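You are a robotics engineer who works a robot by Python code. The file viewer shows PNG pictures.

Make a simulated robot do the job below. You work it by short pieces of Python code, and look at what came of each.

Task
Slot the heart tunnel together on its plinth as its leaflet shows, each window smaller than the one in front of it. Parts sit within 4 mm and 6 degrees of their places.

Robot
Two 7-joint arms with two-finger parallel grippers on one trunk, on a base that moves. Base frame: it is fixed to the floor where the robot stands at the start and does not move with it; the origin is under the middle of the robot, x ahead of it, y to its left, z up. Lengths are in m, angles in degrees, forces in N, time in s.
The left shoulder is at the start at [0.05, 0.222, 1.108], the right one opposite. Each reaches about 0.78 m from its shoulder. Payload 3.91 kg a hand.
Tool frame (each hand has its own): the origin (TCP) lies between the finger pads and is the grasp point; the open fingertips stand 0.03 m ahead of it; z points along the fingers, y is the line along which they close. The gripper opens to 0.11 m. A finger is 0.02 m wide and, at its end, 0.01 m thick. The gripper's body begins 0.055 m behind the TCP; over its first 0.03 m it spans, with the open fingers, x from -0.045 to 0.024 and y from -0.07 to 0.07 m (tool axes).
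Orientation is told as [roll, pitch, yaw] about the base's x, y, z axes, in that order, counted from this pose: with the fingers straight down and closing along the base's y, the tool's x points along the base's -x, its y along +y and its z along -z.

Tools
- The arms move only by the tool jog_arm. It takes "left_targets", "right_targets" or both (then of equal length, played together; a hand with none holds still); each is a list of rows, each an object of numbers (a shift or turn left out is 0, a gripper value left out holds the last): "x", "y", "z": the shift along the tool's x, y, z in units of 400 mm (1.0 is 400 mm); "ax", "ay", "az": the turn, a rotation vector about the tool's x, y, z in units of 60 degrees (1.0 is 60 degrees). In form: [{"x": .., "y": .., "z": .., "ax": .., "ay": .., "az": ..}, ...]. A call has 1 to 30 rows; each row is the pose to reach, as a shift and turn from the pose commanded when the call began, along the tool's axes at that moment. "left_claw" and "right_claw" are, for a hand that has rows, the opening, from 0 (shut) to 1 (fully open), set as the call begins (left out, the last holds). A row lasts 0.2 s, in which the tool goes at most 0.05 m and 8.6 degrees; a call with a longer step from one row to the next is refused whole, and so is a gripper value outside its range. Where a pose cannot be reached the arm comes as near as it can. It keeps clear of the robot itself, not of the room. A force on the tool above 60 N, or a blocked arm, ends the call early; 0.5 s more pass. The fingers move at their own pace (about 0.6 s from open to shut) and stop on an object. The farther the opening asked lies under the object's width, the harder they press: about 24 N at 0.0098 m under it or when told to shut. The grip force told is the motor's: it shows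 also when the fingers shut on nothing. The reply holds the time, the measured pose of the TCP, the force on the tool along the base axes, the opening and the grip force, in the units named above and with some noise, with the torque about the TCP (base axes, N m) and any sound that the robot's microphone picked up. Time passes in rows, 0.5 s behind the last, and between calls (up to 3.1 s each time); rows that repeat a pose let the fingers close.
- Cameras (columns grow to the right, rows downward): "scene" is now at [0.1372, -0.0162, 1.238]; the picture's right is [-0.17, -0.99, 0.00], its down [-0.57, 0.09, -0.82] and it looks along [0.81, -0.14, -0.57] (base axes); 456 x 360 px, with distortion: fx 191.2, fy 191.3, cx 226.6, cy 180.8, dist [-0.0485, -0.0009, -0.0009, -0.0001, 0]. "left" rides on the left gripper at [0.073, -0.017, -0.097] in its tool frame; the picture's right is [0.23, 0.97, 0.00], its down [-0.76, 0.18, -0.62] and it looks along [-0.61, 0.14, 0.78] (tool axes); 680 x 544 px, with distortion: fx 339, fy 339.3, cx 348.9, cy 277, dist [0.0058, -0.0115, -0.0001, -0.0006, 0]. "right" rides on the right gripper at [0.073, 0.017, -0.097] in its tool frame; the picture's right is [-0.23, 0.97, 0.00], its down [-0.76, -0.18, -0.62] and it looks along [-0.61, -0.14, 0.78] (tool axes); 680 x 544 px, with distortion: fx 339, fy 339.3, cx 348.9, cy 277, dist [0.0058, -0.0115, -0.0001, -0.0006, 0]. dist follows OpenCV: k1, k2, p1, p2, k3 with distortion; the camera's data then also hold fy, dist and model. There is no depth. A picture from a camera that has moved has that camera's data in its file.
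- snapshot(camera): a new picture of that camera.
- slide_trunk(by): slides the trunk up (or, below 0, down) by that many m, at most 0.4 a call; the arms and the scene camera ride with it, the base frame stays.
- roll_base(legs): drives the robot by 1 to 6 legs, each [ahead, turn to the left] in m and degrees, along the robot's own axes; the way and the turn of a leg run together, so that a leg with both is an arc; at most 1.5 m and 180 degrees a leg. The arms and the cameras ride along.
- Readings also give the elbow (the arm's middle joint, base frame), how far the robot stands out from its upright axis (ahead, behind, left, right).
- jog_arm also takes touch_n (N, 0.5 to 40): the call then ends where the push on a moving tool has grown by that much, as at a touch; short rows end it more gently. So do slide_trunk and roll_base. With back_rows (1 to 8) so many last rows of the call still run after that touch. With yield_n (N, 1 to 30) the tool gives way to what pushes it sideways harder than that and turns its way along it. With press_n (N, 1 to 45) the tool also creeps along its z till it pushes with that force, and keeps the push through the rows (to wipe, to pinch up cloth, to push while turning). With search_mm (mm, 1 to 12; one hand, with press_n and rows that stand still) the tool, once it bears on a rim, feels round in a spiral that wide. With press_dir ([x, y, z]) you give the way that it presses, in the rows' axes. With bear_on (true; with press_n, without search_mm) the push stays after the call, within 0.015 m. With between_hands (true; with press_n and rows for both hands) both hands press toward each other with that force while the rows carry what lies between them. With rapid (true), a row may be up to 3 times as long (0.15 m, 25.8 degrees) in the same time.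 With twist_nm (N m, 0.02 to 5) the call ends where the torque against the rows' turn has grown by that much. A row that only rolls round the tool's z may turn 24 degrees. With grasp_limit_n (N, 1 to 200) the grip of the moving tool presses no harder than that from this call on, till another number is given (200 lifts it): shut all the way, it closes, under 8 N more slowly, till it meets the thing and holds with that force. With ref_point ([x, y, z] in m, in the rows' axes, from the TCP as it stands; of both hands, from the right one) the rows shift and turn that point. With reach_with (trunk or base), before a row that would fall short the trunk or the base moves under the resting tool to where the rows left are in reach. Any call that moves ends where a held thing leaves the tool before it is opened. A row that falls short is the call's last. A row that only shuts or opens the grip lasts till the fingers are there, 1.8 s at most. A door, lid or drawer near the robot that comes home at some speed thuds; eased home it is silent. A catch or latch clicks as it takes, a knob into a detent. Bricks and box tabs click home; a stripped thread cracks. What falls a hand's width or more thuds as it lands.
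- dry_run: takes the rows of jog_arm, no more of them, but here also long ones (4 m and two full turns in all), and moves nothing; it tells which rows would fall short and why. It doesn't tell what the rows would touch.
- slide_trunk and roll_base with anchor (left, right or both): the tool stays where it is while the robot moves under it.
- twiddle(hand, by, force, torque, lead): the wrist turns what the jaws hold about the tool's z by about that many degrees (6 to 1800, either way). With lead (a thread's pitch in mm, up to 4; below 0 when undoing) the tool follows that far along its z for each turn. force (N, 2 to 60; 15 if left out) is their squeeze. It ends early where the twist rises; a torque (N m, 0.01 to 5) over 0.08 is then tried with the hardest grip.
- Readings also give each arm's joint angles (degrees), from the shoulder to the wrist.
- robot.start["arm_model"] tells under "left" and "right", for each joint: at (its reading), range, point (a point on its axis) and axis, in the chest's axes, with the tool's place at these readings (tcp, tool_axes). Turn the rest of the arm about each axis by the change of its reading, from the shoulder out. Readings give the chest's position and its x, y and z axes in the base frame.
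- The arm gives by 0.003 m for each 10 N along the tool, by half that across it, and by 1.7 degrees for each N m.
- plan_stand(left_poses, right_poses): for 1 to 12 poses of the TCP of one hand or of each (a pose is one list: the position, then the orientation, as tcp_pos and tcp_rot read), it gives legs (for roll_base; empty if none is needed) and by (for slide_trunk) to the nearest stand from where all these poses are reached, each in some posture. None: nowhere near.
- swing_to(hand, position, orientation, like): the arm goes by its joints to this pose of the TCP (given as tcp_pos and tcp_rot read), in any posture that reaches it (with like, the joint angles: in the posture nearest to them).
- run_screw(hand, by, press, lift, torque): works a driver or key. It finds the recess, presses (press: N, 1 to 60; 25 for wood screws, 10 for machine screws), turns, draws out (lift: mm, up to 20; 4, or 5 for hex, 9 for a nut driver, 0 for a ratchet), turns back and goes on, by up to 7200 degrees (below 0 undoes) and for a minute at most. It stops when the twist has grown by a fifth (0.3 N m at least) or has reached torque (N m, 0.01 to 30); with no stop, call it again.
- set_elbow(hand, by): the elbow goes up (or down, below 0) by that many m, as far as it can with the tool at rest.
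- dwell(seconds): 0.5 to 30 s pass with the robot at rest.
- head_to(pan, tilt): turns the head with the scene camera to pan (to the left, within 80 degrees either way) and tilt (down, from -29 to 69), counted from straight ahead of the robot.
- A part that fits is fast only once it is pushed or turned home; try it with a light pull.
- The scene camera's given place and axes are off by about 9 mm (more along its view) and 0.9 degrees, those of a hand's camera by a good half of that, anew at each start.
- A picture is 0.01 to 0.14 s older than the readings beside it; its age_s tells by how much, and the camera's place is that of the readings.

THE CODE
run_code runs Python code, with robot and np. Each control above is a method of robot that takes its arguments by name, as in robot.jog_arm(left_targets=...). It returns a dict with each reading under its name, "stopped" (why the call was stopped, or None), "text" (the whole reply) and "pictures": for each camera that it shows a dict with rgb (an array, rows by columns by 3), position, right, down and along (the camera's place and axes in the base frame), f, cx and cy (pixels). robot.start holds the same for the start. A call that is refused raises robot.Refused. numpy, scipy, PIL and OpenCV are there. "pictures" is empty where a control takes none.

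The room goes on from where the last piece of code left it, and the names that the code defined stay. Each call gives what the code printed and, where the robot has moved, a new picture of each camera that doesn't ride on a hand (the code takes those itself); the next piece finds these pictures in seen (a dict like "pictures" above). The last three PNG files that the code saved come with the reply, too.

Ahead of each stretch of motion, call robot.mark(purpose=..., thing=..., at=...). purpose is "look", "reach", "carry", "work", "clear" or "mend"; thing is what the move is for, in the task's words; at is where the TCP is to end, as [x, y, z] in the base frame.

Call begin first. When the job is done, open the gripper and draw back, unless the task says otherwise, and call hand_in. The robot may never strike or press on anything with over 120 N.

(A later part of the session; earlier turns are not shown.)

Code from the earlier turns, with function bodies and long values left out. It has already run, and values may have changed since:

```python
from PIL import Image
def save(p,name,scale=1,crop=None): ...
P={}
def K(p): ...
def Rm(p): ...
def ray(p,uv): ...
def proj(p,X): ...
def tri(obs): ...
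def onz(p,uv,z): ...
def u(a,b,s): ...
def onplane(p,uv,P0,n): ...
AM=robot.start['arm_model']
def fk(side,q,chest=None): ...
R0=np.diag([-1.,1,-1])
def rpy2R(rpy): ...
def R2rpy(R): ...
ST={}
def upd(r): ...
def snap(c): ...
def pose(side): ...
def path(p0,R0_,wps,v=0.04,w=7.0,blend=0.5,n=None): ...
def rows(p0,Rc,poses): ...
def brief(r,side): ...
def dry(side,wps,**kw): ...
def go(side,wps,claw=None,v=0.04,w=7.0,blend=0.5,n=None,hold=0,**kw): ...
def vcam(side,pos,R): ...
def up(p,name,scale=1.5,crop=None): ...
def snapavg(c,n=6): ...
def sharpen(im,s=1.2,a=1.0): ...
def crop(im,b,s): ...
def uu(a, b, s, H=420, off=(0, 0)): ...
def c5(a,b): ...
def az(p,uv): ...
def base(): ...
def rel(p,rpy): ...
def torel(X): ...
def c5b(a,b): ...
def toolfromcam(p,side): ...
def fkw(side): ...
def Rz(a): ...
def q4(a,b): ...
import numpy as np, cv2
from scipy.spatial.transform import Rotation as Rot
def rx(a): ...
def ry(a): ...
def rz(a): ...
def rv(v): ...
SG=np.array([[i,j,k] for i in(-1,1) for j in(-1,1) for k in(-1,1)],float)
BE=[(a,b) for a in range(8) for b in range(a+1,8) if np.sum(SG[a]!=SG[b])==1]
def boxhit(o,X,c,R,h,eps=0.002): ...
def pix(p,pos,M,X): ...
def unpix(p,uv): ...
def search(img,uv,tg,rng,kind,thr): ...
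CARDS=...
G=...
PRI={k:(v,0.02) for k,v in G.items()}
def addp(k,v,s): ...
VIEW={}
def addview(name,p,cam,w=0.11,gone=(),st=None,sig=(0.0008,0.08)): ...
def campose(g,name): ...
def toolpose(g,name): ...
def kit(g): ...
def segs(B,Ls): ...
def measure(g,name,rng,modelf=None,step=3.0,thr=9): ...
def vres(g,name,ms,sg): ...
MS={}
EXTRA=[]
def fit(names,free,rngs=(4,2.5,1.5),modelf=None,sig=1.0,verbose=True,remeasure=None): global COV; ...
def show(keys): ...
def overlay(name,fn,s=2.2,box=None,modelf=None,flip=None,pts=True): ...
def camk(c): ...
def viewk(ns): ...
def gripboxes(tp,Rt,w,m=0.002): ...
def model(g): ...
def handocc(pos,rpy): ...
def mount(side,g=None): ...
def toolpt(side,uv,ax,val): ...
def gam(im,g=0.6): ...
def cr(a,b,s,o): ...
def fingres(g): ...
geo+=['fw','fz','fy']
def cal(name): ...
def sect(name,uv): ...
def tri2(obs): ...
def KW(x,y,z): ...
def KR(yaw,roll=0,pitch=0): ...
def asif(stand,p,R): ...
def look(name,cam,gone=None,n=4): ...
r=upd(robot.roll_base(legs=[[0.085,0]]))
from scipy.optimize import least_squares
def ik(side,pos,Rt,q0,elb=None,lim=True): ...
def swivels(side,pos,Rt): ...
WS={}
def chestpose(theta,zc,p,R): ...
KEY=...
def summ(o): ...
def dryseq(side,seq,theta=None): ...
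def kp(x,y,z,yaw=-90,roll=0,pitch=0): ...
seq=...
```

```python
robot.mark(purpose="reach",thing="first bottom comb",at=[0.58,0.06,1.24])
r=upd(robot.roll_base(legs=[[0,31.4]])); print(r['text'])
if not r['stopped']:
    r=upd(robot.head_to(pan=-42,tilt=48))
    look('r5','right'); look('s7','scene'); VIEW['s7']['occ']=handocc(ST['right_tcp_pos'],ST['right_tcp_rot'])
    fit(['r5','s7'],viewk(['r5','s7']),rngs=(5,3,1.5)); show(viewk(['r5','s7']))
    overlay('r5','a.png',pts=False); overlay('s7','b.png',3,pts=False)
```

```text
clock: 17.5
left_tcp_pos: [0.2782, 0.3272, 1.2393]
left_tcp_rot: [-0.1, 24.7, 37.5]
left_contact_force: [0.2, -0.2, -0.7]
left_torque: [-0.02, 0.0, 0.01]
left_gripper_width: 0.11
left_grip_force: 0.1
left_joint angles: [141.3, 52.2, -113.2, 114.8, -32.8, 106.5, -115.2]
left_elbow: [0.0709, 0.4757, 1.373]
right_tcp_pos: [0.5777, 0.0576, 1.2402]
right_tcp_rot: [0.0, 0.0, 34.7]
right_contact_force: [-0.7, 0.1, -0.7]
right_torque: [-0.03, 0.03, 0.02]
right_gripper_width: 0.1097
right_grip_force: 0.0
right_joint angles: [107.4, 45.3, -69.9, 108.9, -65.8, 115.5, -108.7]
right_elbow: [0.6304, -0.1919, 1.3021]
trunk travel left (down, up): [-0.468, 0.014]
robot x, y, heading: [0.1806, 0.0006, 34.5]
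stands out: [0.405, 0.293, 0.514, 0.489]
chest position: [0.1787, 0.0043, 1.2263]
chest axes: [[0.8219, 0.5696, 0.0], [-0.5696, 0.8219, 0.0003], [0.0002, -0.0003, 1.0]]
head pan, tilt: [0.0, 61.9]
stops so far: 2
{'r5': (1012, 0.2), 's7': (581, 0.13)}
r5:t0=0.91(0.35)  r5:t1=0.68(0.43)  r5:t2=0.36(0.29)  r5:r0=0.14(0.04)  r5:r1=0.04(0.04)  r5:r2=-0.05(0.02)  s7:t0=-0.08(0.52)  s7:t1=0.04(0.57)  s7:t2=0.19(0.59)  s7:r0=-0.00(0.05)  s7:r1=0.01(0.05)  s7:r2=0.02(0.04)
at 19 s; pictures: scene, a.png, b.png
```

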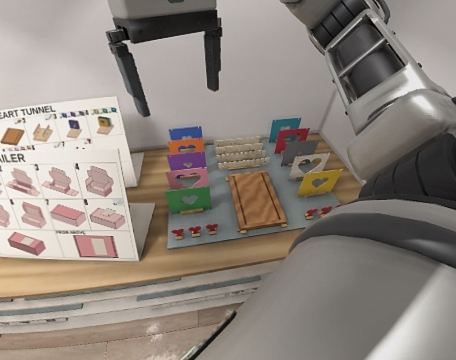

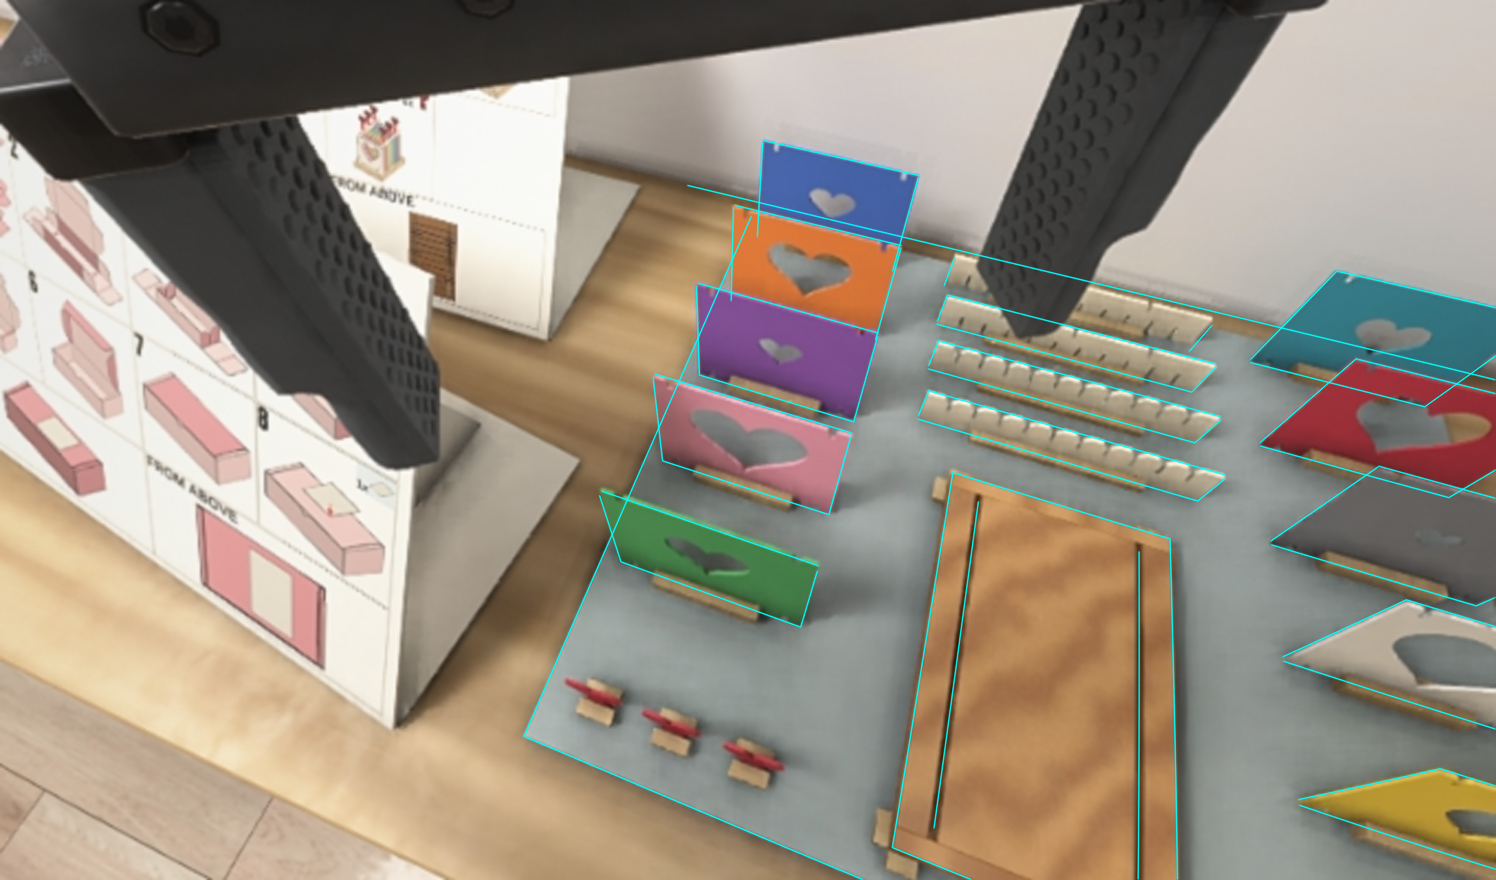

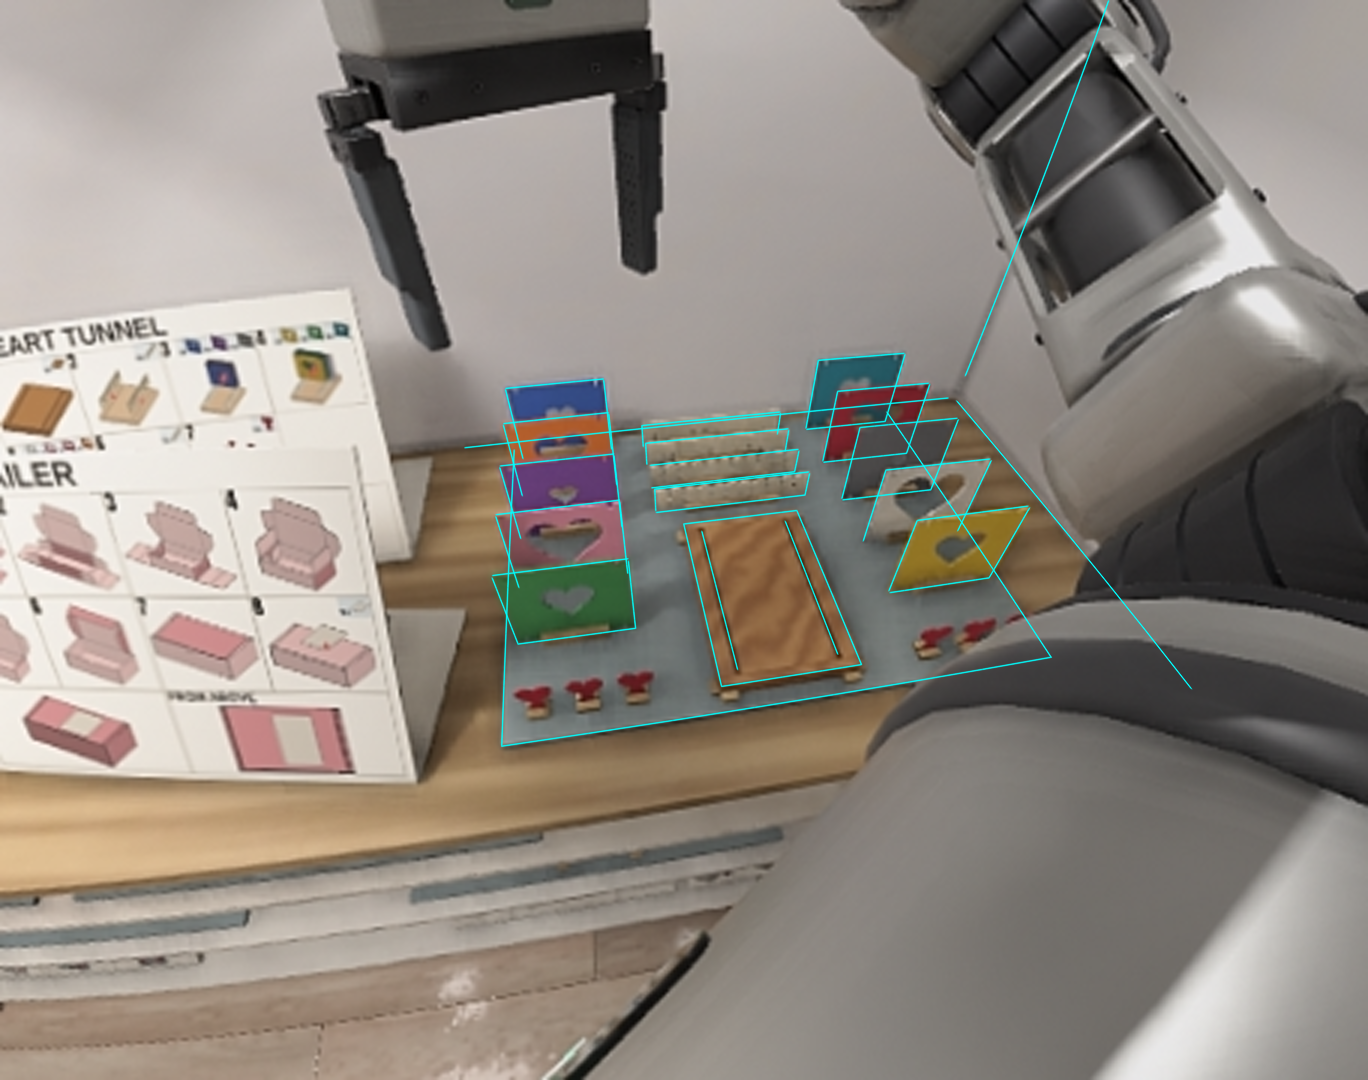

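```python
def tokit(X):
    ko,Rk=kit(G); return (np.array(X)-ko)@Rk
X,e=tri([(cal('s7'),u(355,447,3)),(cal('r5'),q4(432,277)),(cal('s6'),cr(85,230,4,(120,20)))]); print('mailer top corner',tokit(X),e)
print('mailer foot',tokit(onz(cal('r5'),q4(397,728),G['kz']-.005)),tokit(onz(cal('r5'),q4(580,461),G['kz']-.005)))
wps=[kp(.11,.035,.17,-75),kp(.155,0,.085)]
robot.mark(purpose="reach",thing="first bottom comb",at=KW(.155,0,.052).tolist())
r=go('right',wps,claw=0.22,w=8)
look('r6','right')
fit(['r6'],viewk(['r6']),rngs=(8,5,3,1.5)); show(viewk(['r6']))
overlay('r6','a.png',pts=True); up(P['r6'],'b.png',2.2,(0,0,680,400))
```

```text
mailer top corner [0.0032 0.3319 0.2542] [0.4, 1.1, 1.0]
mailer foot [-0.1458  0.3534 -0.005 ] [ 0.0414  0.3248 -0.005 ]
right t 23.0 stopped None pos [0.8128, -0.1008, 0.9114] rot [-0.2, 0.0, -87.6] F [0.8, -0.3, -0.2] T [-0.01, -0.01, -0.01] w 0.0243 g 0.1 q [79.5, 64.8, -100.1, 75.7, -89.3, 70.0, -46.5] elb [0.6124, -0.2818, 1.2009]
    ["right joints allow a turn about the tool's z of: [210.0, -120.0]", 'stops so far: 2']
{'r6': (316, 0.23)}
r6:t0=-0.41(0.16)  r6:t1=0.44(0.19)  r6:t2=0.26(0.14)  r6:r0=0.01(0.06)  r6:r1=-0.03(0.04)  r6:r2=-0.03(0.03)
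at 23 s; pictures: scene, a.png, b.png
```

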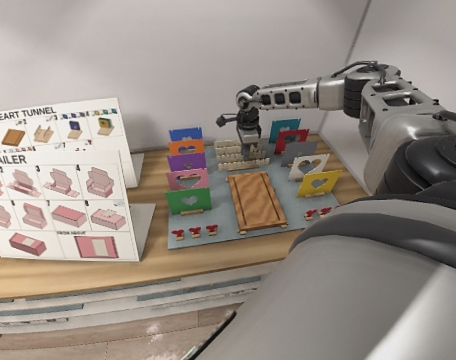

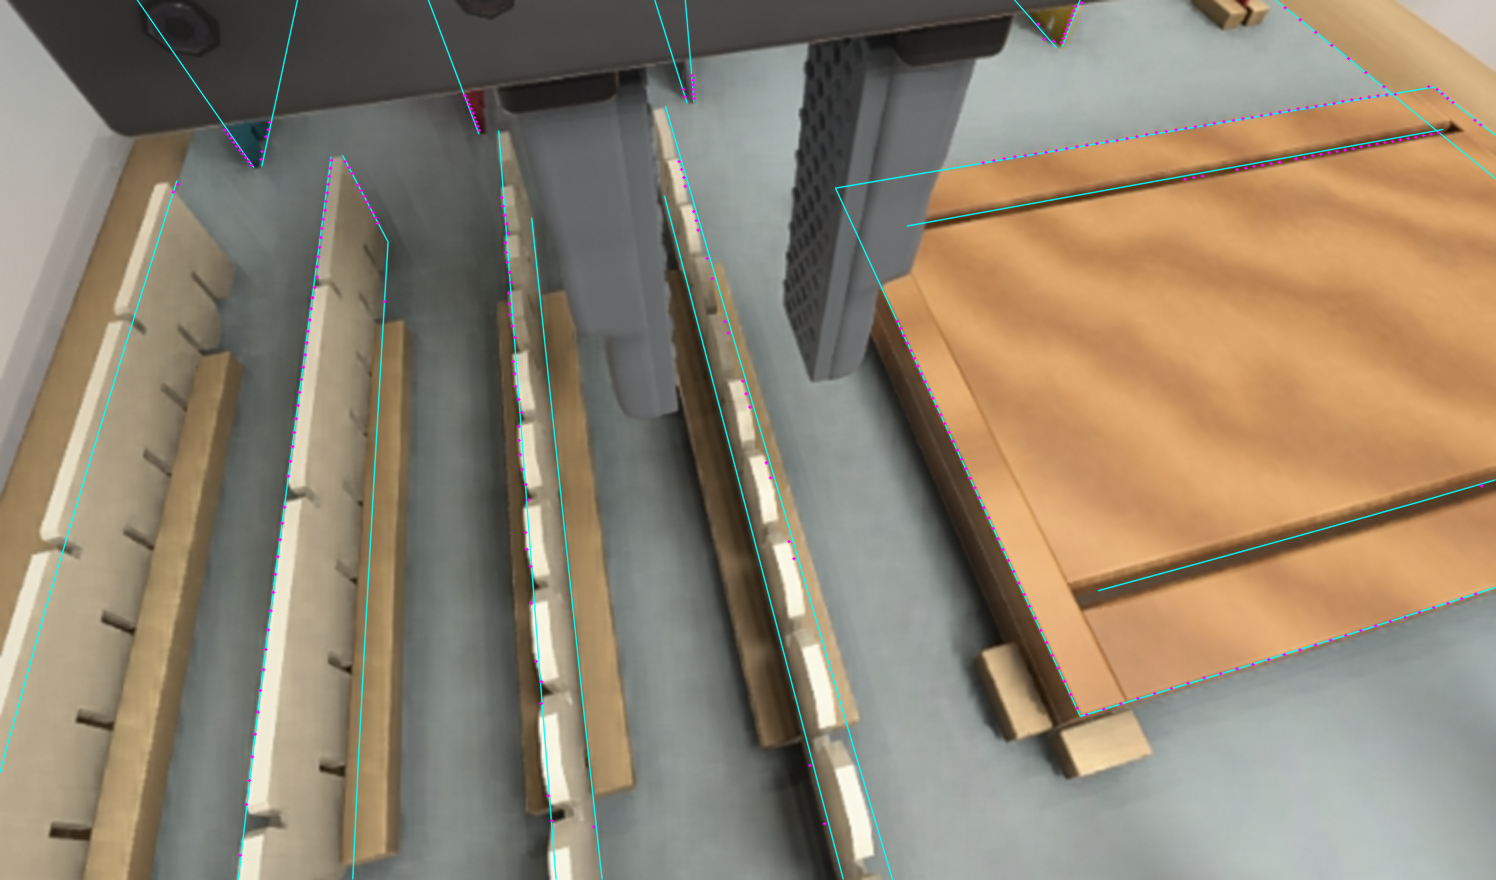

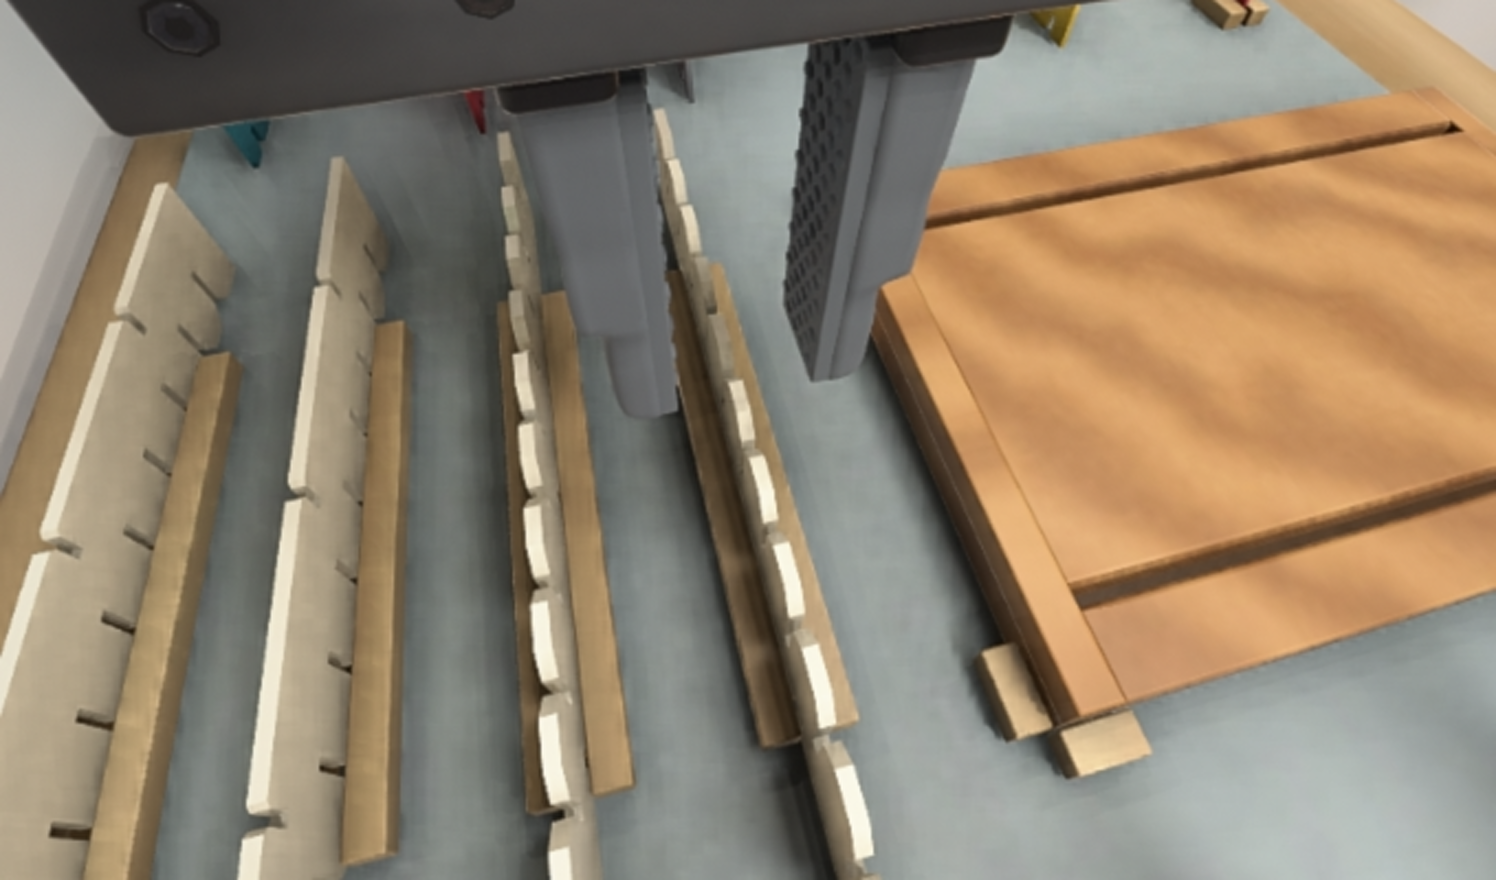

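```python
def ortho(name,O,U,V,ur,vr,s=10,grid=5,lab=10):
    """picture on the plane O+u*U+v*V (world), u to the right, v up; ranges in mm; s px per mm"""
    p=VIEW[name]['p'];pos,M=campose(G,name)
    us=np.arange(ur[0],ur[1],1/s)+.5/s; vs=np.arange(vr[1],vr[0],-1/s)-.5/s
    uu_,vv_=np.meshgrid(us,vs); X=O+(uu_[...,None]*U+vv_[...,None]*V)/1000
    q=pix(p,pos,M,X.reshape(-1,3)).reshape(*uu_.shape,2).astype(np.float32)
    im=cv2.remap(p['rgb'],q[...,0],q[...,1],cv2.INTER_CUBIC)
    if grid:
        for a in range(int(np.ceil(ur[0]/grid))*grid,int(ur[1])+1,grid):
            x=int(round((a-ur[0])*s)); im[:(14 if a%lab==0 else 7),max(x-1,0):x+1]=(0,255,255); im[-10:,max(x-1,0):x+1]=(0,255,255)
            if a%lab==0: cv2.putText(im,str(a),(x+2,26),0,0.45,(0,255,255),1,cv2.LINE_AA)
        for a in range(int(np.ceil(vr[0]/grid))*grid,int(vr[1])+1,grid):
            y=int(round((vr[1]-a)*s)); im[max(y-1,0):y+1,:(14 if a%lab==0 else 7)]=(0,255,255); im[max(y-1,0):y+1,-10:]=(0,255,255)
            if a%lab==0: cv2.putText(im,str(a),(16,y+4),0,0.45,(0,255,255),1,cv2.LINE_AA)
    return im
G['rail4.x']=0.291
model1=model
def model(g):
    B,Ls=model1(g); o,Rk=kit(g)
    for s,n in((1,'gL'),(-1,'gR')):
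        Ls.pop(n)
        for t_,m in((1,'a'),(-1,'b')):
            y=s*g['gS']/2+t_*g['gW']/2
            Ls[n+m]=(o+Rk@np.array([-0.094,y,g['pH']]),o+Rk@np.array([0.094,y,g['pH']]),'edge')
    return B,Ls
addp('gW',0.006,0.001); geo.append('gW')
for n in VIEW:
    VIEW[n]['skip']=set(VIEW[n].get('skip',()))
    if n!='r6': VIEW[n]['skip']|={'gLa','gLb','gRa','gRb'}
names=list(VIEW)
fit(names,geo+camk('right')+camk('left')+camk('scene')+viewk(names),rngs=(2.5,1.5))
show(geo); show(camk('right')); show(viewk(['r5','r6']))
ko,Rk=kit(G); ex,ey,ez=Rk.T
a=ortho('r6',KW(0,0,G['pH']),ex,ey,(60,120),(35,75),14); b=ortho('r6',KW(0,0,G['pH']),ex,ey,(-115,-55),(-75,-35),14)
Image.fromarray(np.hstack([b,a])).save('a.png')
a=ortho('r2',KW(G['rail1.x']-.0015,0,0),-ey,ez,(-105,105),(-5,45),7); b=ortho('r6',KW(G['rail4.x']-.0015,0,0),-ey,ez,(-105,105),(-5,45),7); c=ortho('r2',KW(G['rail3.x']-.0015,0,0),-ey,ez,(-105,105),(-5,45),7)
Image.fromarray(np.vstack([a,b,c])).save('b.png')
overlay('r6','c.png')
```

```text
{'r0': (352, 0.18), 'r2': (892, 0.1), 'r4': (1000, 0.12), 's0': (428, 0.16), 's2': (418, 0.16), 's3': (479, 0.17), 's4': (666, 0.16), 's6': (636, 0.15), 'l0': (202, 0.16), 'l1': (17, 0.39), 'l2': (136, 0.12), 'l3': (24, 0.06), 'l4': (56, 0.09), 'r5': (953, 0.13), 's7': (545, 0.14), 'r6': (534, 0.12)}
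kx=655.74(0.46)  ky=-109.43(0.42)  kz=826.72(0.82)  kyaw=2.61(0.07)  myaw=-0.01(0.05)  mx0=-124.85(0.15)  my0=-279.29(0.39)  my1=279.40(0.30)  mt=5.46(0.75)  pL=215.91(0.22)  pW=140.04(0.16)  pH=20.17(0.18)  gS=101.95(0.16)  cw=123.69(0.19)  ch=110.07(0.24)  ct=2.51(0.19)  rL=196.17(0.27)  rH=36.40(0.31)  tH=36.63(0.41)  rt=2.78(0.21)  tx1=338.21(1.20)  ty0=-410.33(0.91)  tyaw=0.23(0.10)  wx=355.10(14.98)  wy=-429.70(11.72)  green.x=-14.56(0.28)  green.y=204.60(0.24)  green.yaw=-0.04(0.13)  green.tilt=0.48(0.16)  pink.x=60.72(0.44)  pink.y=204.90(0.33)  pink.yaw=0.26(0.26)  pink.tilt=2.37(0.26)  purple.x=137.05(0.58)  purple.y=204.76(0.31)  purple.yaw=0.31(0.29)  purple.tilt=1.90(0.34)  orange.x=213.05(0.62)  orange.y=204.61(0.36)  orange.yaw=0.21(0.33)  orange.tilt=2.15(0.28)  blue.x=289.13(0.65)  blue.y=204.89(0.38)  blue.yaw=0.07(0.24)  blue.tilt=1.32(0.31)  yellow.x=-14.38(0.27)  yellow.y=-206.11(0.28)  yellow.yaw=0.10(0.14)  yellow.tilt=1.90(0.17)  white.x=61.51(0.54)  white.y=-205.30(0.33)  white.yaw=-0.12(0.25)  white.tilt=1.91(0.29)  grey.x=137.11(0.37)  grey.y=-205.52(0.32)  grey.yaw=-0.10(0.22)  grey.tilt=2.20(0.24)  red.x=213.07(0.47)  red.y=-205.50(0.36)  red.yaw=0.20(0.28)  red.tilt=2.22(0.30)  teal.x=289.35(0.52)  teal.y=-205.24(0.42)  teal.yaw=0.14(0.32)  teal.tilt=1.13(0.32)  rail1.x=155.23(0.27)  rail1.y=-0.18(0.32)  rail1.yaw=0.04(0.10)  rail1.tilt=-0.14(0.41)  rail2.x=201.21(0.41)  rail2.y=-0.21(0.39)  rail2.yaw=-0.00(0.12)  rail2.tilt=-1.51(0.62)  rail3.x=245.47(0.48)  rail3.y=-0.15(0.35)  rail3.yaw=-0.07(0.09)  rail3.tilt=-0.41(0.73)  rail4.x=290.18(0.53)  rail4.y=-0.01(0.38)  rail4.yaw=-0.01(0.14)  rail4.tilt=-0.34(0.76)  fw=9.66(0.09)  fz=29.76(0.47)  fy=55.36(0.26)  gW=5.17(0.10)
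right.t0=1.46(0.20)  right.t1=-5.29(0.34)  right.t2=0.97(0.71)  right.r0=0.31(0.06)  right.r1=0.12(0.06)  right.r2=-0.04(0.06)
r5:t0=0.66(0.49)  r5:t1=0.43(0.55)  r5:t2=0.26(0.45)  r5:r0=0.08(0.06)  r5:r1=0.04(0.05)  r5:r2=-0.02(0.04)  r6:t0=-0.34(0.56)  r6:t1=0.26(0.54)  r6:t2=0.34(0.46)  r6:r0=0.00(0.07)  r6:r1=-0.01(0.06)  r6:r2=-0.04(0.05)
at 23 s; pictures: a.png, b.png, c.png
```

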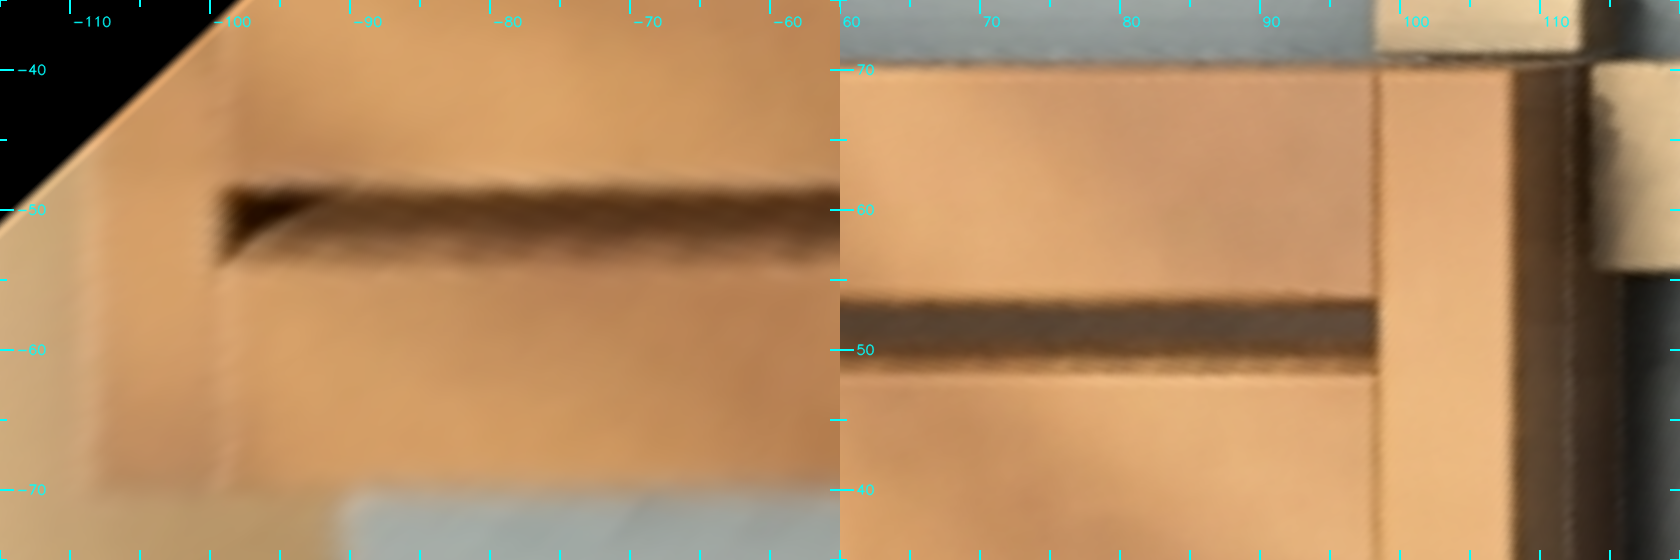

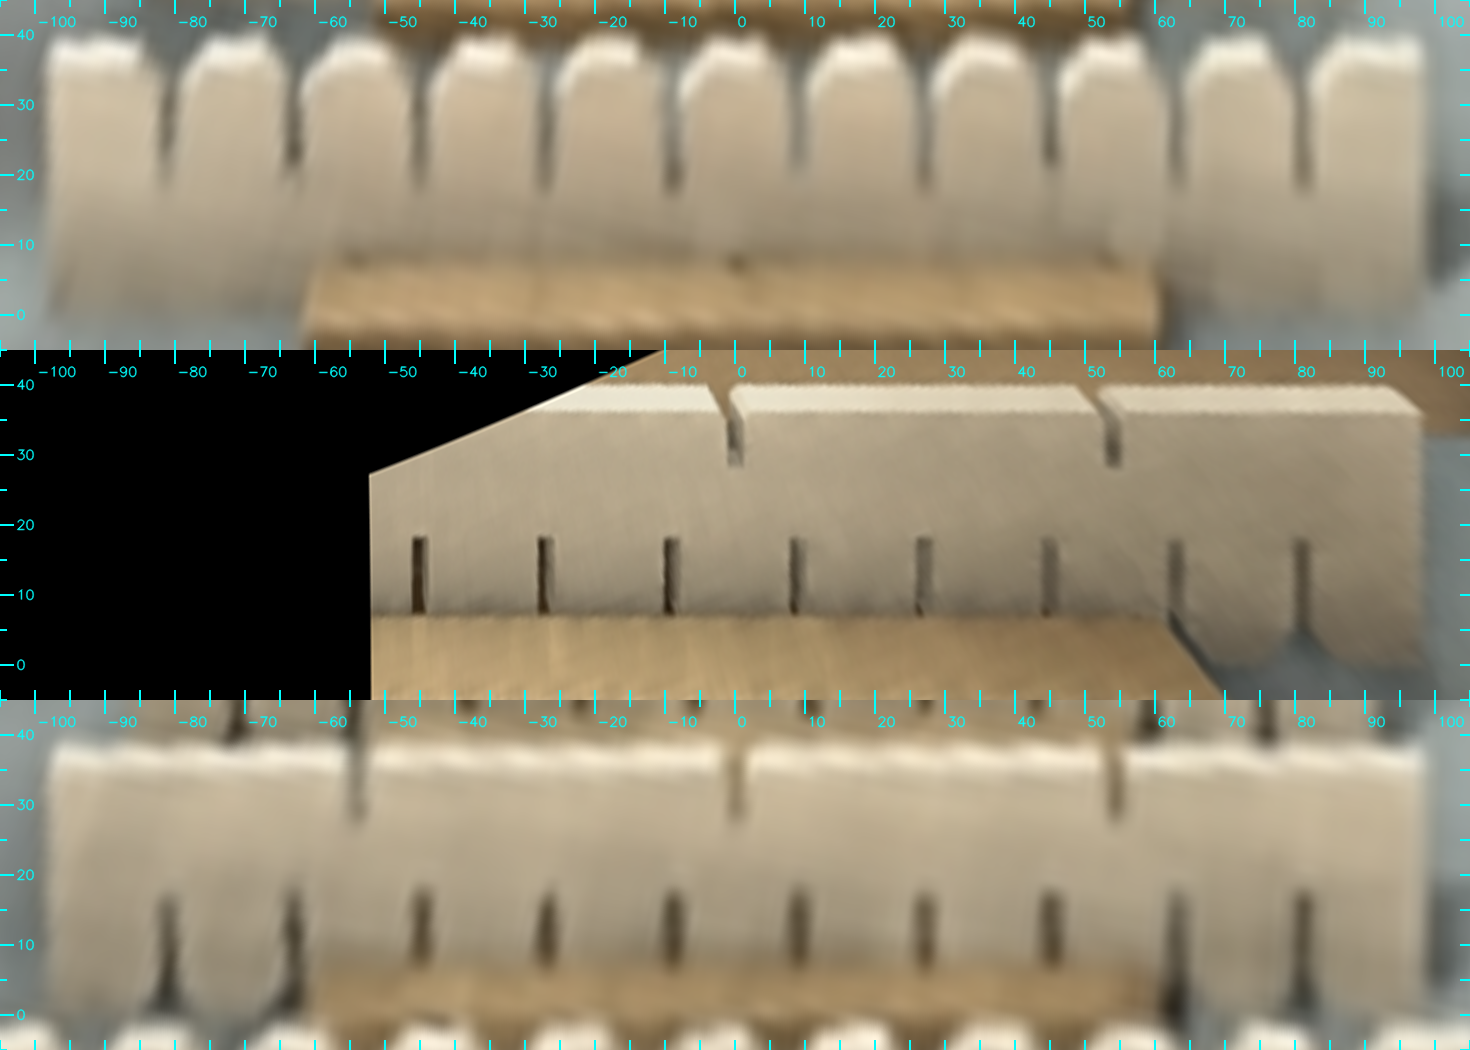

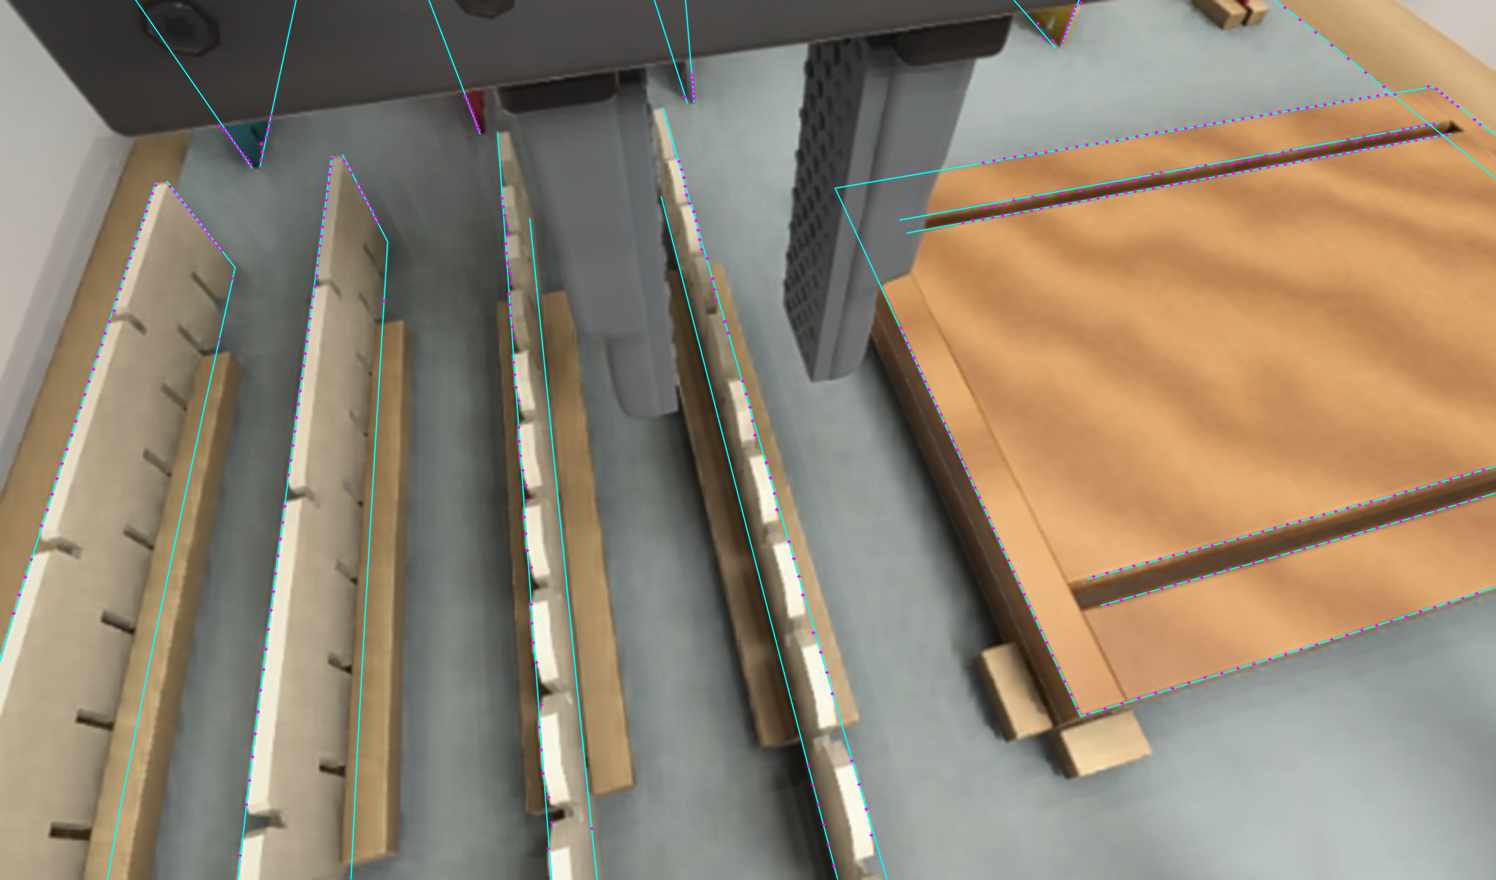

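```python
CUR={}
def kitpose(p,R):
    ko,Rk=kit(G); return (Rk.T@(p-ko)*1000).round(2),Rot.from_matrix(Rk.T@R@R0.T).as_euler('ZYX',degrees=True)[::-1].round(2)
def kpose(p,R):
    """kit mm and (roll,pitch,yaw) in the sense of KR"""
    ko,Rk=kit(G); return (Rk.T@(p-ko)*1000).round(2),Rot.from_matrix(Rk.T@R@R0.T).as_euler('XYZ',degrees=True).round(2)
def mv(wps,claw=None,v=0.04,w=7.5,blend=0.5,n=None,hold=0,side='right',quiet=False,**kw):
    p0,Rc=CUR[side]; ps=path(p0,Rc,wps,v,w,blend,n); ps+=[ps[-1]]*hold
    a={side+'_targets':rows(p0,Rc,ps)}
    if claw is not None: a[side+'_claw']=float(claw)
    r=upd(robot.jog_arm(**a,**kw)); CUR[side]=ps[-1]
    rep(r,side)
    if r['stopped'] or 'press_n' in kw or 'yield_n' in kw: CUR[side]=pose(side)
    return r
def rep(r,side='right'):
    ko,Rk=kit(G); kpz=kpose(*pose(side))
    print('t',r.get('clock'),'stop',r['stopped'],'kit',kpz[0],kpz[1],'F',(Rk.T@r[side+'_contact_force']).round(1),'T',(Rk.T@r[side+'_torque']).round(2),'w',r[side+'_gripper_width'],'g',r[side+'_grip_force'],'q',r[side+'_joint angles'],'elb',tokit(r[side+'_elbow']).round(2),'chest',r['chest position'][2])
    keys=('clock','left_','right_','trunk travel','robot x','stands out','chest ','head pan','stops so far','right joints allow','left joints allow')
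    ex=[l for l in r['text'].split('\n') if not l.startswith(keys)]
    if ex: print('   ',ex)
def grip(claw,side='right',n=1,**kw):
    r=upd(robot.jog_arm(**{side+'_targets':[dict(x=0,y=0,z=0)]*n,side+'_claw':float(claw)},**kw)); rep(r,side); return r
CUR['right']=toolpose(G,'r6'); print(kpose(*CUR['right']),kpose(*pose('right')),kpose(*fkw('right')[:1],rpy2R(fkw('right')[1])))
robot.mark(purpose="reach",thing="first bottom comb",at=KW(.155,0,.052).tolist())
r=mv([kp(.1552,0,.052)],v=0.015)
look('r7','right'); fit(['r7'],viewk(['r7']),rngs=(8,5,3,1.5)); print(kpose(*toolpose(G,'r7')))
overlay('r7','a.png')
```

```text
(array([157.14,   0.42,  84.72]), array([  0.2 ,   0.21, -90.26])) (array([157.29,   1.46,  84.68]), array([  0.  ,   0.2 , -90.21])) (array([156.65,  -0.59,  85.46]), array([  0.11,   0.23, -90.23]))
t 24.2 stop None kit [153.12   2.15  53.18] [ -0.2   -0.2  -89.71] F [-1.2  0.7 -0.2] T [ 0.05  0.01 -0.02] w 0.0243 g 0.0 q [75.6, 63.0, -100.7, 73.7, -90.0, 65.5, -46.8] elb [-0.05 -0.16  0.36] chest 1.2308
{'r7': (367, 0.12)}
(array([154.85,   1.45,  52.95]), array([ -0.01,  -0.22, -89.73]))
at 24 s; pictures: scene, a.png
```

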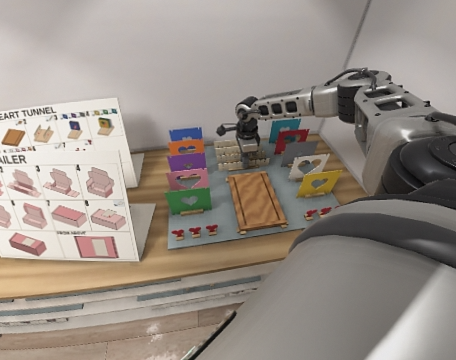

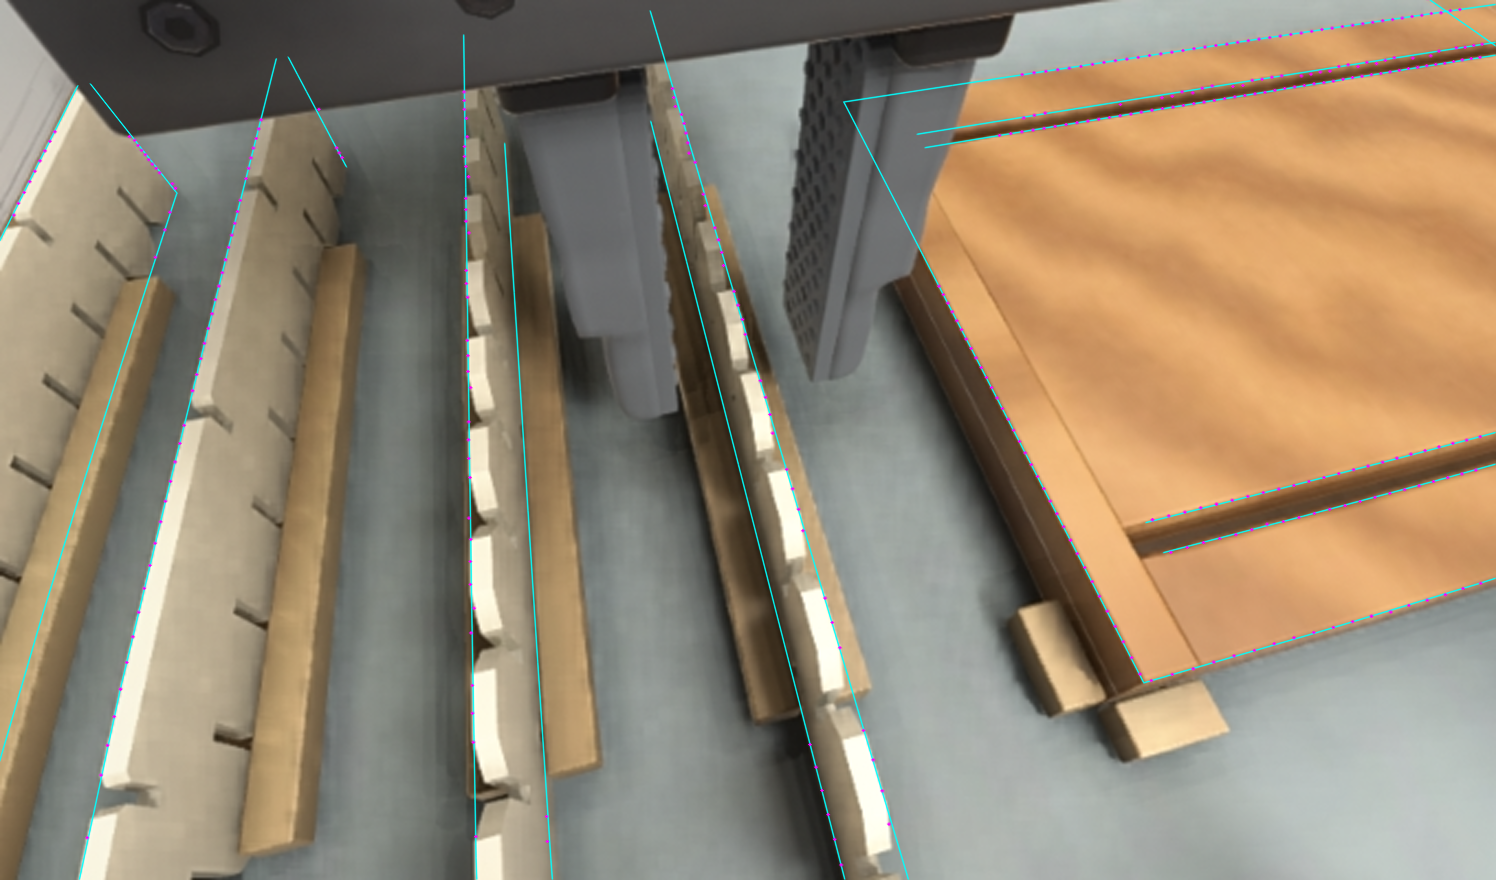

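```python
r=grip(0.0)
G['ct']=0.002; G['rt']=0.003; G['rH']=G['tH']=0.036; G['cw']=0.124; G['ch']=0.110; G['rL']=0.196
addp('tw',0.0097,0.001)
RAILS=['rail1','rail2','rail3','rail4']; STATE={c:'store' for c in list(CARDS)+RAILS}
HP=np.array([[0,1,0],[1,0,0],[0,0,-1.]])
def dims(g,c): return np.array([g['ct'],g['cw'],g['ch']] if c in CARDS else [g['rt'],g['rL'],g['rH']])
def inhand(g,c): return np.array([g[c+'.h'+a] for a in 'xyz']),HP@rv([g[c+'.hr'+a] for a in 'xyz'])
def partpose(g,c,st,view=None):
    o,Rk=kit(g)
    if st=='store': return o+Rk@np.array([g[c+'.x'],g[c+'.y'],0]),Rk@rz(g[c+'.yaw'])@ry(g[c+'.tilt'])
    if st=='placed': return o+Rk@np.array([g[c+'.p'+a] for a in 'xyz']),Rk@rz(0 if c in CARDS else 90)@rv([g[c+'.pr'+a] for a in 'xyz'])
    tp,Rt=toolpose(g,view); h,Rh=inhand(g,c); return tp+Rt@h,Rt@Rh
model2=model
def mk(view):
    stt=dict(VIEW[view].get('state') or {c:'store' for c in STATE})
    def f(g):
        B,Ls=model2(g)
        for c,st in stt.items():
            if c[0]=='h': continue
            p,R=partpose(g,c,st,view); d=dims(g,c); B[c]=(p+R@np.array([0,0,d[2]/2]),R,d/2)
            if c in('rail1','rail2'):
                for k in range(-5,6):
                    for s in(-1,1):
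                        y=k*0.018+s*g['tw']/2
                        if abs(y)<0.09: Ls['%s/%d/%d'%(c,k,s)]=(p+R@np.array([-.0015,y,d[2]]),p+R@np.array([.0015,y,d[2]]),'short')
        return B,Ls
    return f
_s=open('geo.py').read()
import inspect
def measure(g,name,rng,modelf=None,step=3.0,thr=9):
    v=VIEW[name];p=v['p'];pos,M=campose(g,name);B,Ls=mk(name)(g);keys,A,Bq=segs(B,Ls)
    occ=[(n,b) for n,b in B.items() if n!='mat']
    gb=gripboxes(*toolpose(g,name),v['w'],0.001) if v['cam']!='scene' else []
    gb=gb+v.get('occ',[]); stt=v.get('state') or {}
    H,Wd=p['rgb'].shape[:2]; out=[]; sk=v.get('skip',())
    for idx,((n,e),a,b) in enumerate(zip(keys,A,Bq)):
        own=n.split('/')[0]
        if (n,e) in sk or n in sk or own in sk: continue
        kind='edge'; comb=False
        if n in B:
            c,R,h=B[n]; ia,ib=BE[e]; ol=R.T@(pos-c)
            ff=[ol[k]*SG[ia][k]>h[k] for k in range(3) if SG[ia][k]==SG[ib][k]]
            top=SG[ia][2]>0 and SG[ib][2]>0
            if n=='mat':
                if not top or (SG[ia][0]>0 and SG[ib][0]>0) or all(ff): 
                    if not (top and all(ff) and SG[ia][0]<0 and SG[ib][0]<0): continue
            elif n=='plinth':
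                if not top: continue
            elif ff[0]==ff[1] and not(top and all(ff) and n in RAILS and np.linalg.norm(pos-c)<0.22): continue
            if np.linalg.norm(a-b)<0.008: continue
            comb=SG[ia][1]!=SG[ib][1] and ((top and n in('rail1','rail2')) or (not top and n in('rail3','rail4')))
        else: kind=Ls[n][2]
        if max((a-pos)@M[2],(b-pos)@M[2])<0.02: continue
        if kind=='short': t=np.array([0.5])
        else:
            t=np.linspace(0,1,200); e2=pix(p,pos,M,a+t[:,None]*(b-a)); cs=np.r_[0,np.cumsum(np.minimum(np.linalg.norm(np.diff(e2,axis=0),axis=1),30))]
            if cs[-1]<7: continue
            t=np.interp(np.arange(2.5,cs[-1]-2.4,max(step,cs[-1]/150)),cs,t)
            if comb: t=t[np.abs(((t-.5)*196+9)%18-9)<3.8]
            if n in CARDS and SG[ia][1]!=SG[ib][1]: t=t[np.abs(np.abs((t-.5)*124)-51)>4.5]
            if not len(t): continue
        X=a+t[:,None]*(b-a); uv=pix(p,pos,M,X); tg=pix(p,pos,M,X+1e-3*(b-a))-uv; tl=np.linalg.norm(tg,axis=1); tg/=tl[:,None]+1e-12
        if kind=='short' and tl[0]*1000<4.5: continue
        ok=(uv[:,0]>5)&(uv[:,0]<Wd-6)&(uv[:,1]>5)&(uv[:,1]<H-6)&((X-pos)@M[2]>0.02)
        if not ok.any(): continue
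        for n2,(c,R,h) in occ:
            if n2!=own: ok&=~boxhit(pos,X,c,R,h+(0 if n2[0]=='_' or n2=='plinth' else 0.0008),0.0005 if n2[0]=='_' or n2=='plinth' else 0.003)
        for c,R,h in gb: ok&=~boxhit(pos,X,c,R,h,0)
        if not ok.any(): continue
        q,good=search(v['img'],uv[ok],tg[ok],rng,'edge' if kind=='short' else kind,thr if kind in('edge','short') else 5)
        if good.any():
            rp=4 if kind=='short' else 1
            out.append((np.full(good.sum()*rp,idx),np.repeat(unpix(p,q[good]),rp,0),np.repeat(q[good],rp,0)))
    if not out: return np.zeros(0,int),np.zeros((0,3)),np.zeros((0,2))
    return tuple(np.concatenate(x) for x in zip(*out))
def fit(names,free,rngs=(4,2.5,1.5),sig=1.0,verbose=True,its=3):
    global COV
    mf={n:mk(n) for n in names}
    ex=EXTRA if any(k.split('.')[0] in('left','right') for k in free) else []
    for rng in rngs:
        for n in names: MS[n]=measure(G,n,rng)
        for it in range(its):
            r0={n:vres(G,n,MS[n],segs(*mf[n](G))) for n in names}
            off=np.r_[0,np.cumsum([len(r0[n]) for n in names])]
            ex0=np.concatenate([f(G) for f in ex]) if ex else np.zeros(0)
            J=np.zeros((off[-1],len(free))); Je=np.zeros((len(ex0),len(free)))
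            for j,k in enumerate(free):
                g=dict(G);g[k]+=PRI[k][1]*1e-3
                for i,n in enumerate(names):
                    if ':' in k and k.split(':')[0]!=n: continue
                    if k.split('.')[0] in('left','right','scene') and VIEW[n]['cam']!=k.split('.')[0]: continue
                    J[off[i]:off[i+1],j]=(vres(g,n,MS[n],segs(*mf[n](g)))-r0[n])/1e-3
                if ex: Je[:,j]=(np.concatenate([f(g) for f in ex])-ex0)/1e-3
            r=np.concatenate([r0[n] for n in names]); c=max(0.35,rng/5)
            w=1/(1+(r/c)**2)/sig**2
            pr=np.array([(G[k]-PRI[k][0])/PRI[k][1] for k in free])
            Hh=J.T@(J*w[:,None])+np.eye(len(free))+Je.T@Je
            dx=-np.linalg.solve(Hh,J.T@(w*r)+pr+Je.T@ex0)
            for j,k in enumerate(free): G[k]+=dx[j]*PRI[k][1]
    Ci=np.linalg.inv(Hh); COV={k:np.sqrt(Ci[j,j])*PRI[k][1] for j,k in enumerate(free)}
    if verbose: print({n:(len(r0[n]),round(float(np.median(np.abs(r0[n]))),2)) for n in names if len(r0[n])})
def overlay(name,fn,s=2.2,box=None,flip=None,pts=True,lines=True,g_=1.0):
    v=VIEW[name];p=v['p'];pos,M=campose(G,name);H,Wd=p['rgb'].shape[:2]
    box=box or (0,0,Wd,400 if v['cam']!='scene' else H)
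    im=cv2.resize(gam(p['rgb'],g_)[box[1]:box[3],box[0]:box[2]],None,fx=s,fy=s,interpolation=cv2.INTER_CUBIC)
    keys,A,Bq=segs(*mk(name)(G))
    def tt(q): return ((q-np.array(box[:2])+.5)*s-.5)
    used=set(MS[name][0]) if name in MS else set(range(len(keys)))
    for i,(a,b) in enumerate(zip(A,Bq)):
        if not lines or i not in used: continue
        X=a+np.linspace(0,1,16)[:,None]*(b-a); X=X[(X-pos)@M[2]>0.02]
        if len(X)<2: continue
        q=tt(pix(p,pos,M,X))
        if np.abs(q).max()<2e4: cv2.polylines(im,[(q*16).astype(np.int32)],False,(0,255,255),1,cv2.LINE_AA,4)
    if pts and name in MS:
        for q in tt(MS[name][2]): cv2.circle(im,(int(q[0]*16),int(q[1]*16)),16,(255,0,255),-1,cv2.LINE_AA,4)
    if flip if flip is not None else v['cam']!='scene': im=im[::-1,::-1]
    if fn: Image.fromarray(im).save(fn)
    return im
NV=[7]
def look(cam='right',n=4):
    NV[0]+=1; name='%s%d'%(cam[0],NV[0]); p=snapavg(cam,n); P[name]=p
    addview(name,p,cam,w=ST.get(cam+'_gripper_width',0.11),st=dict(ST),sig=(0.001,0.08)); VIEW[name]['state']=dict(STATE); VIEW[name]['skip']={'corner'}
    return name
def hk(c): return [c+'.h'+a for a in 'xyz']+[c+'.hr'+a for a in 'xyz']
def pk(c): return [c+'.p'+a for a in 'xyz']+[c+'.pr'+a for a in 'xyz']
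def sk_(c): return [c+'.'+a for a in('x','y','yaw','tilt')]
def sethand(c,view):
    """part c, as it stood, in the tool's axes; the fingers square it up"""
    tp,Rt=toolpose(G,view); p,R=partpose(G,c,'store'); h=Rt.T@(p-tp); rr=np.degrees(Rot.from_matrix(HP.T@Rt.T@R).as_rotvec())
    addp(c+'.hx',h[0],0.0007);addp(c+'.hy',0.,0.0005);addp(c+'.hz',h[2],0.0007);addp(c+'.hrx',rr[0],0.4);addp(c+'.hry',0.,0.4);addp(c+'.hrz',0.,0.3)
    STATE[c]='held'
fit(['r6','r7'],viewk(['r6','r7'])+sk_('rail1')+sk_('rail2')+sk_('rail3')+sk_('rail4')+['tw'],rngs=(3,2,1.5)); show(sk_('rail1')+sk_('rail2')+sk_('rail3')+sk_('rail4')+['tw']); print(kpose(*toolpose(G,'r7')))
sethand('rail1','r7'); show(hk('rail1'))
v=look(); fit([v],viewk([v])+hk('rail1'),rngs=(5,3,1.5)); print(kpose(*toolpose(G,v))); show(hk('rail1'))
overlay(v,'a.png')
```

```text
t 24.8 stop None kit [153.23   2.25  53.08] [ -0.2   -0.3  -89.71] F [ 0.6 -0.  -0.1] T [-0.   -0.02 -0.03] w 0.0025 g 24.0 q [75.6, 63.0, -100.7, 73.7, -90.0, 65.5, -46.8] elb [-0.05 -0.16  0.36] chest 1.2308
{'r6': (1150, 0.12), 'r7': (940, 0.1)}
rail1.x=155.00(0.10)  rail1.y=-0.13(0.09)  rail1.yaw=-0.00(0.05)  rail1.tilt=0.23(0.12)  rail2.x=201.49(0.15)  rail2.y=-0.08(0.11)  rail2.yaw=-0.02(0.05)  rail2.tilt=-2.03(0.20)  rail3.x=245.79(0.54)  rail3.y=-0.59(0.90)  rail3.yaw=-0.03(0.05)  rail3.tilt=-0.81(0.83)  rail4.x=290.31(0.30)  rail4.y=0.07(0.36)  rail4.yaw=-0.04(0.09)  rail4.tilt=-0.07(0.41)  tw=7.57(0.11)
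(array([154.82,   1.44,  52.77]), array([ -0.04,  -0.18, -89.73]))
rail1.hx=-1.53(0.00)  rail1.hy=0.00(0.00)  rail1.hz=52.77(0.00)  rail1.hrx=0.04(0.00)  rail1.hry=0.00(0.00)  rail1.hrz=0.00(0.00)
{'r8': (919, 0.1)}
(array([154.85,   1.55,  52.73]), array([ -0.04,  -0.22, -89.76]))
rail1.hx=-1.52(0.28)  rail1.hy=-0.12(0.16)  rail1.hz=52.45(0.34)  rail1.hrx=0.10(0.35)  rail1.hry=-0.19(0.14)  rail1.hrz=-0.02(0.12)
at 25 s; pictures: scene, a.png
```

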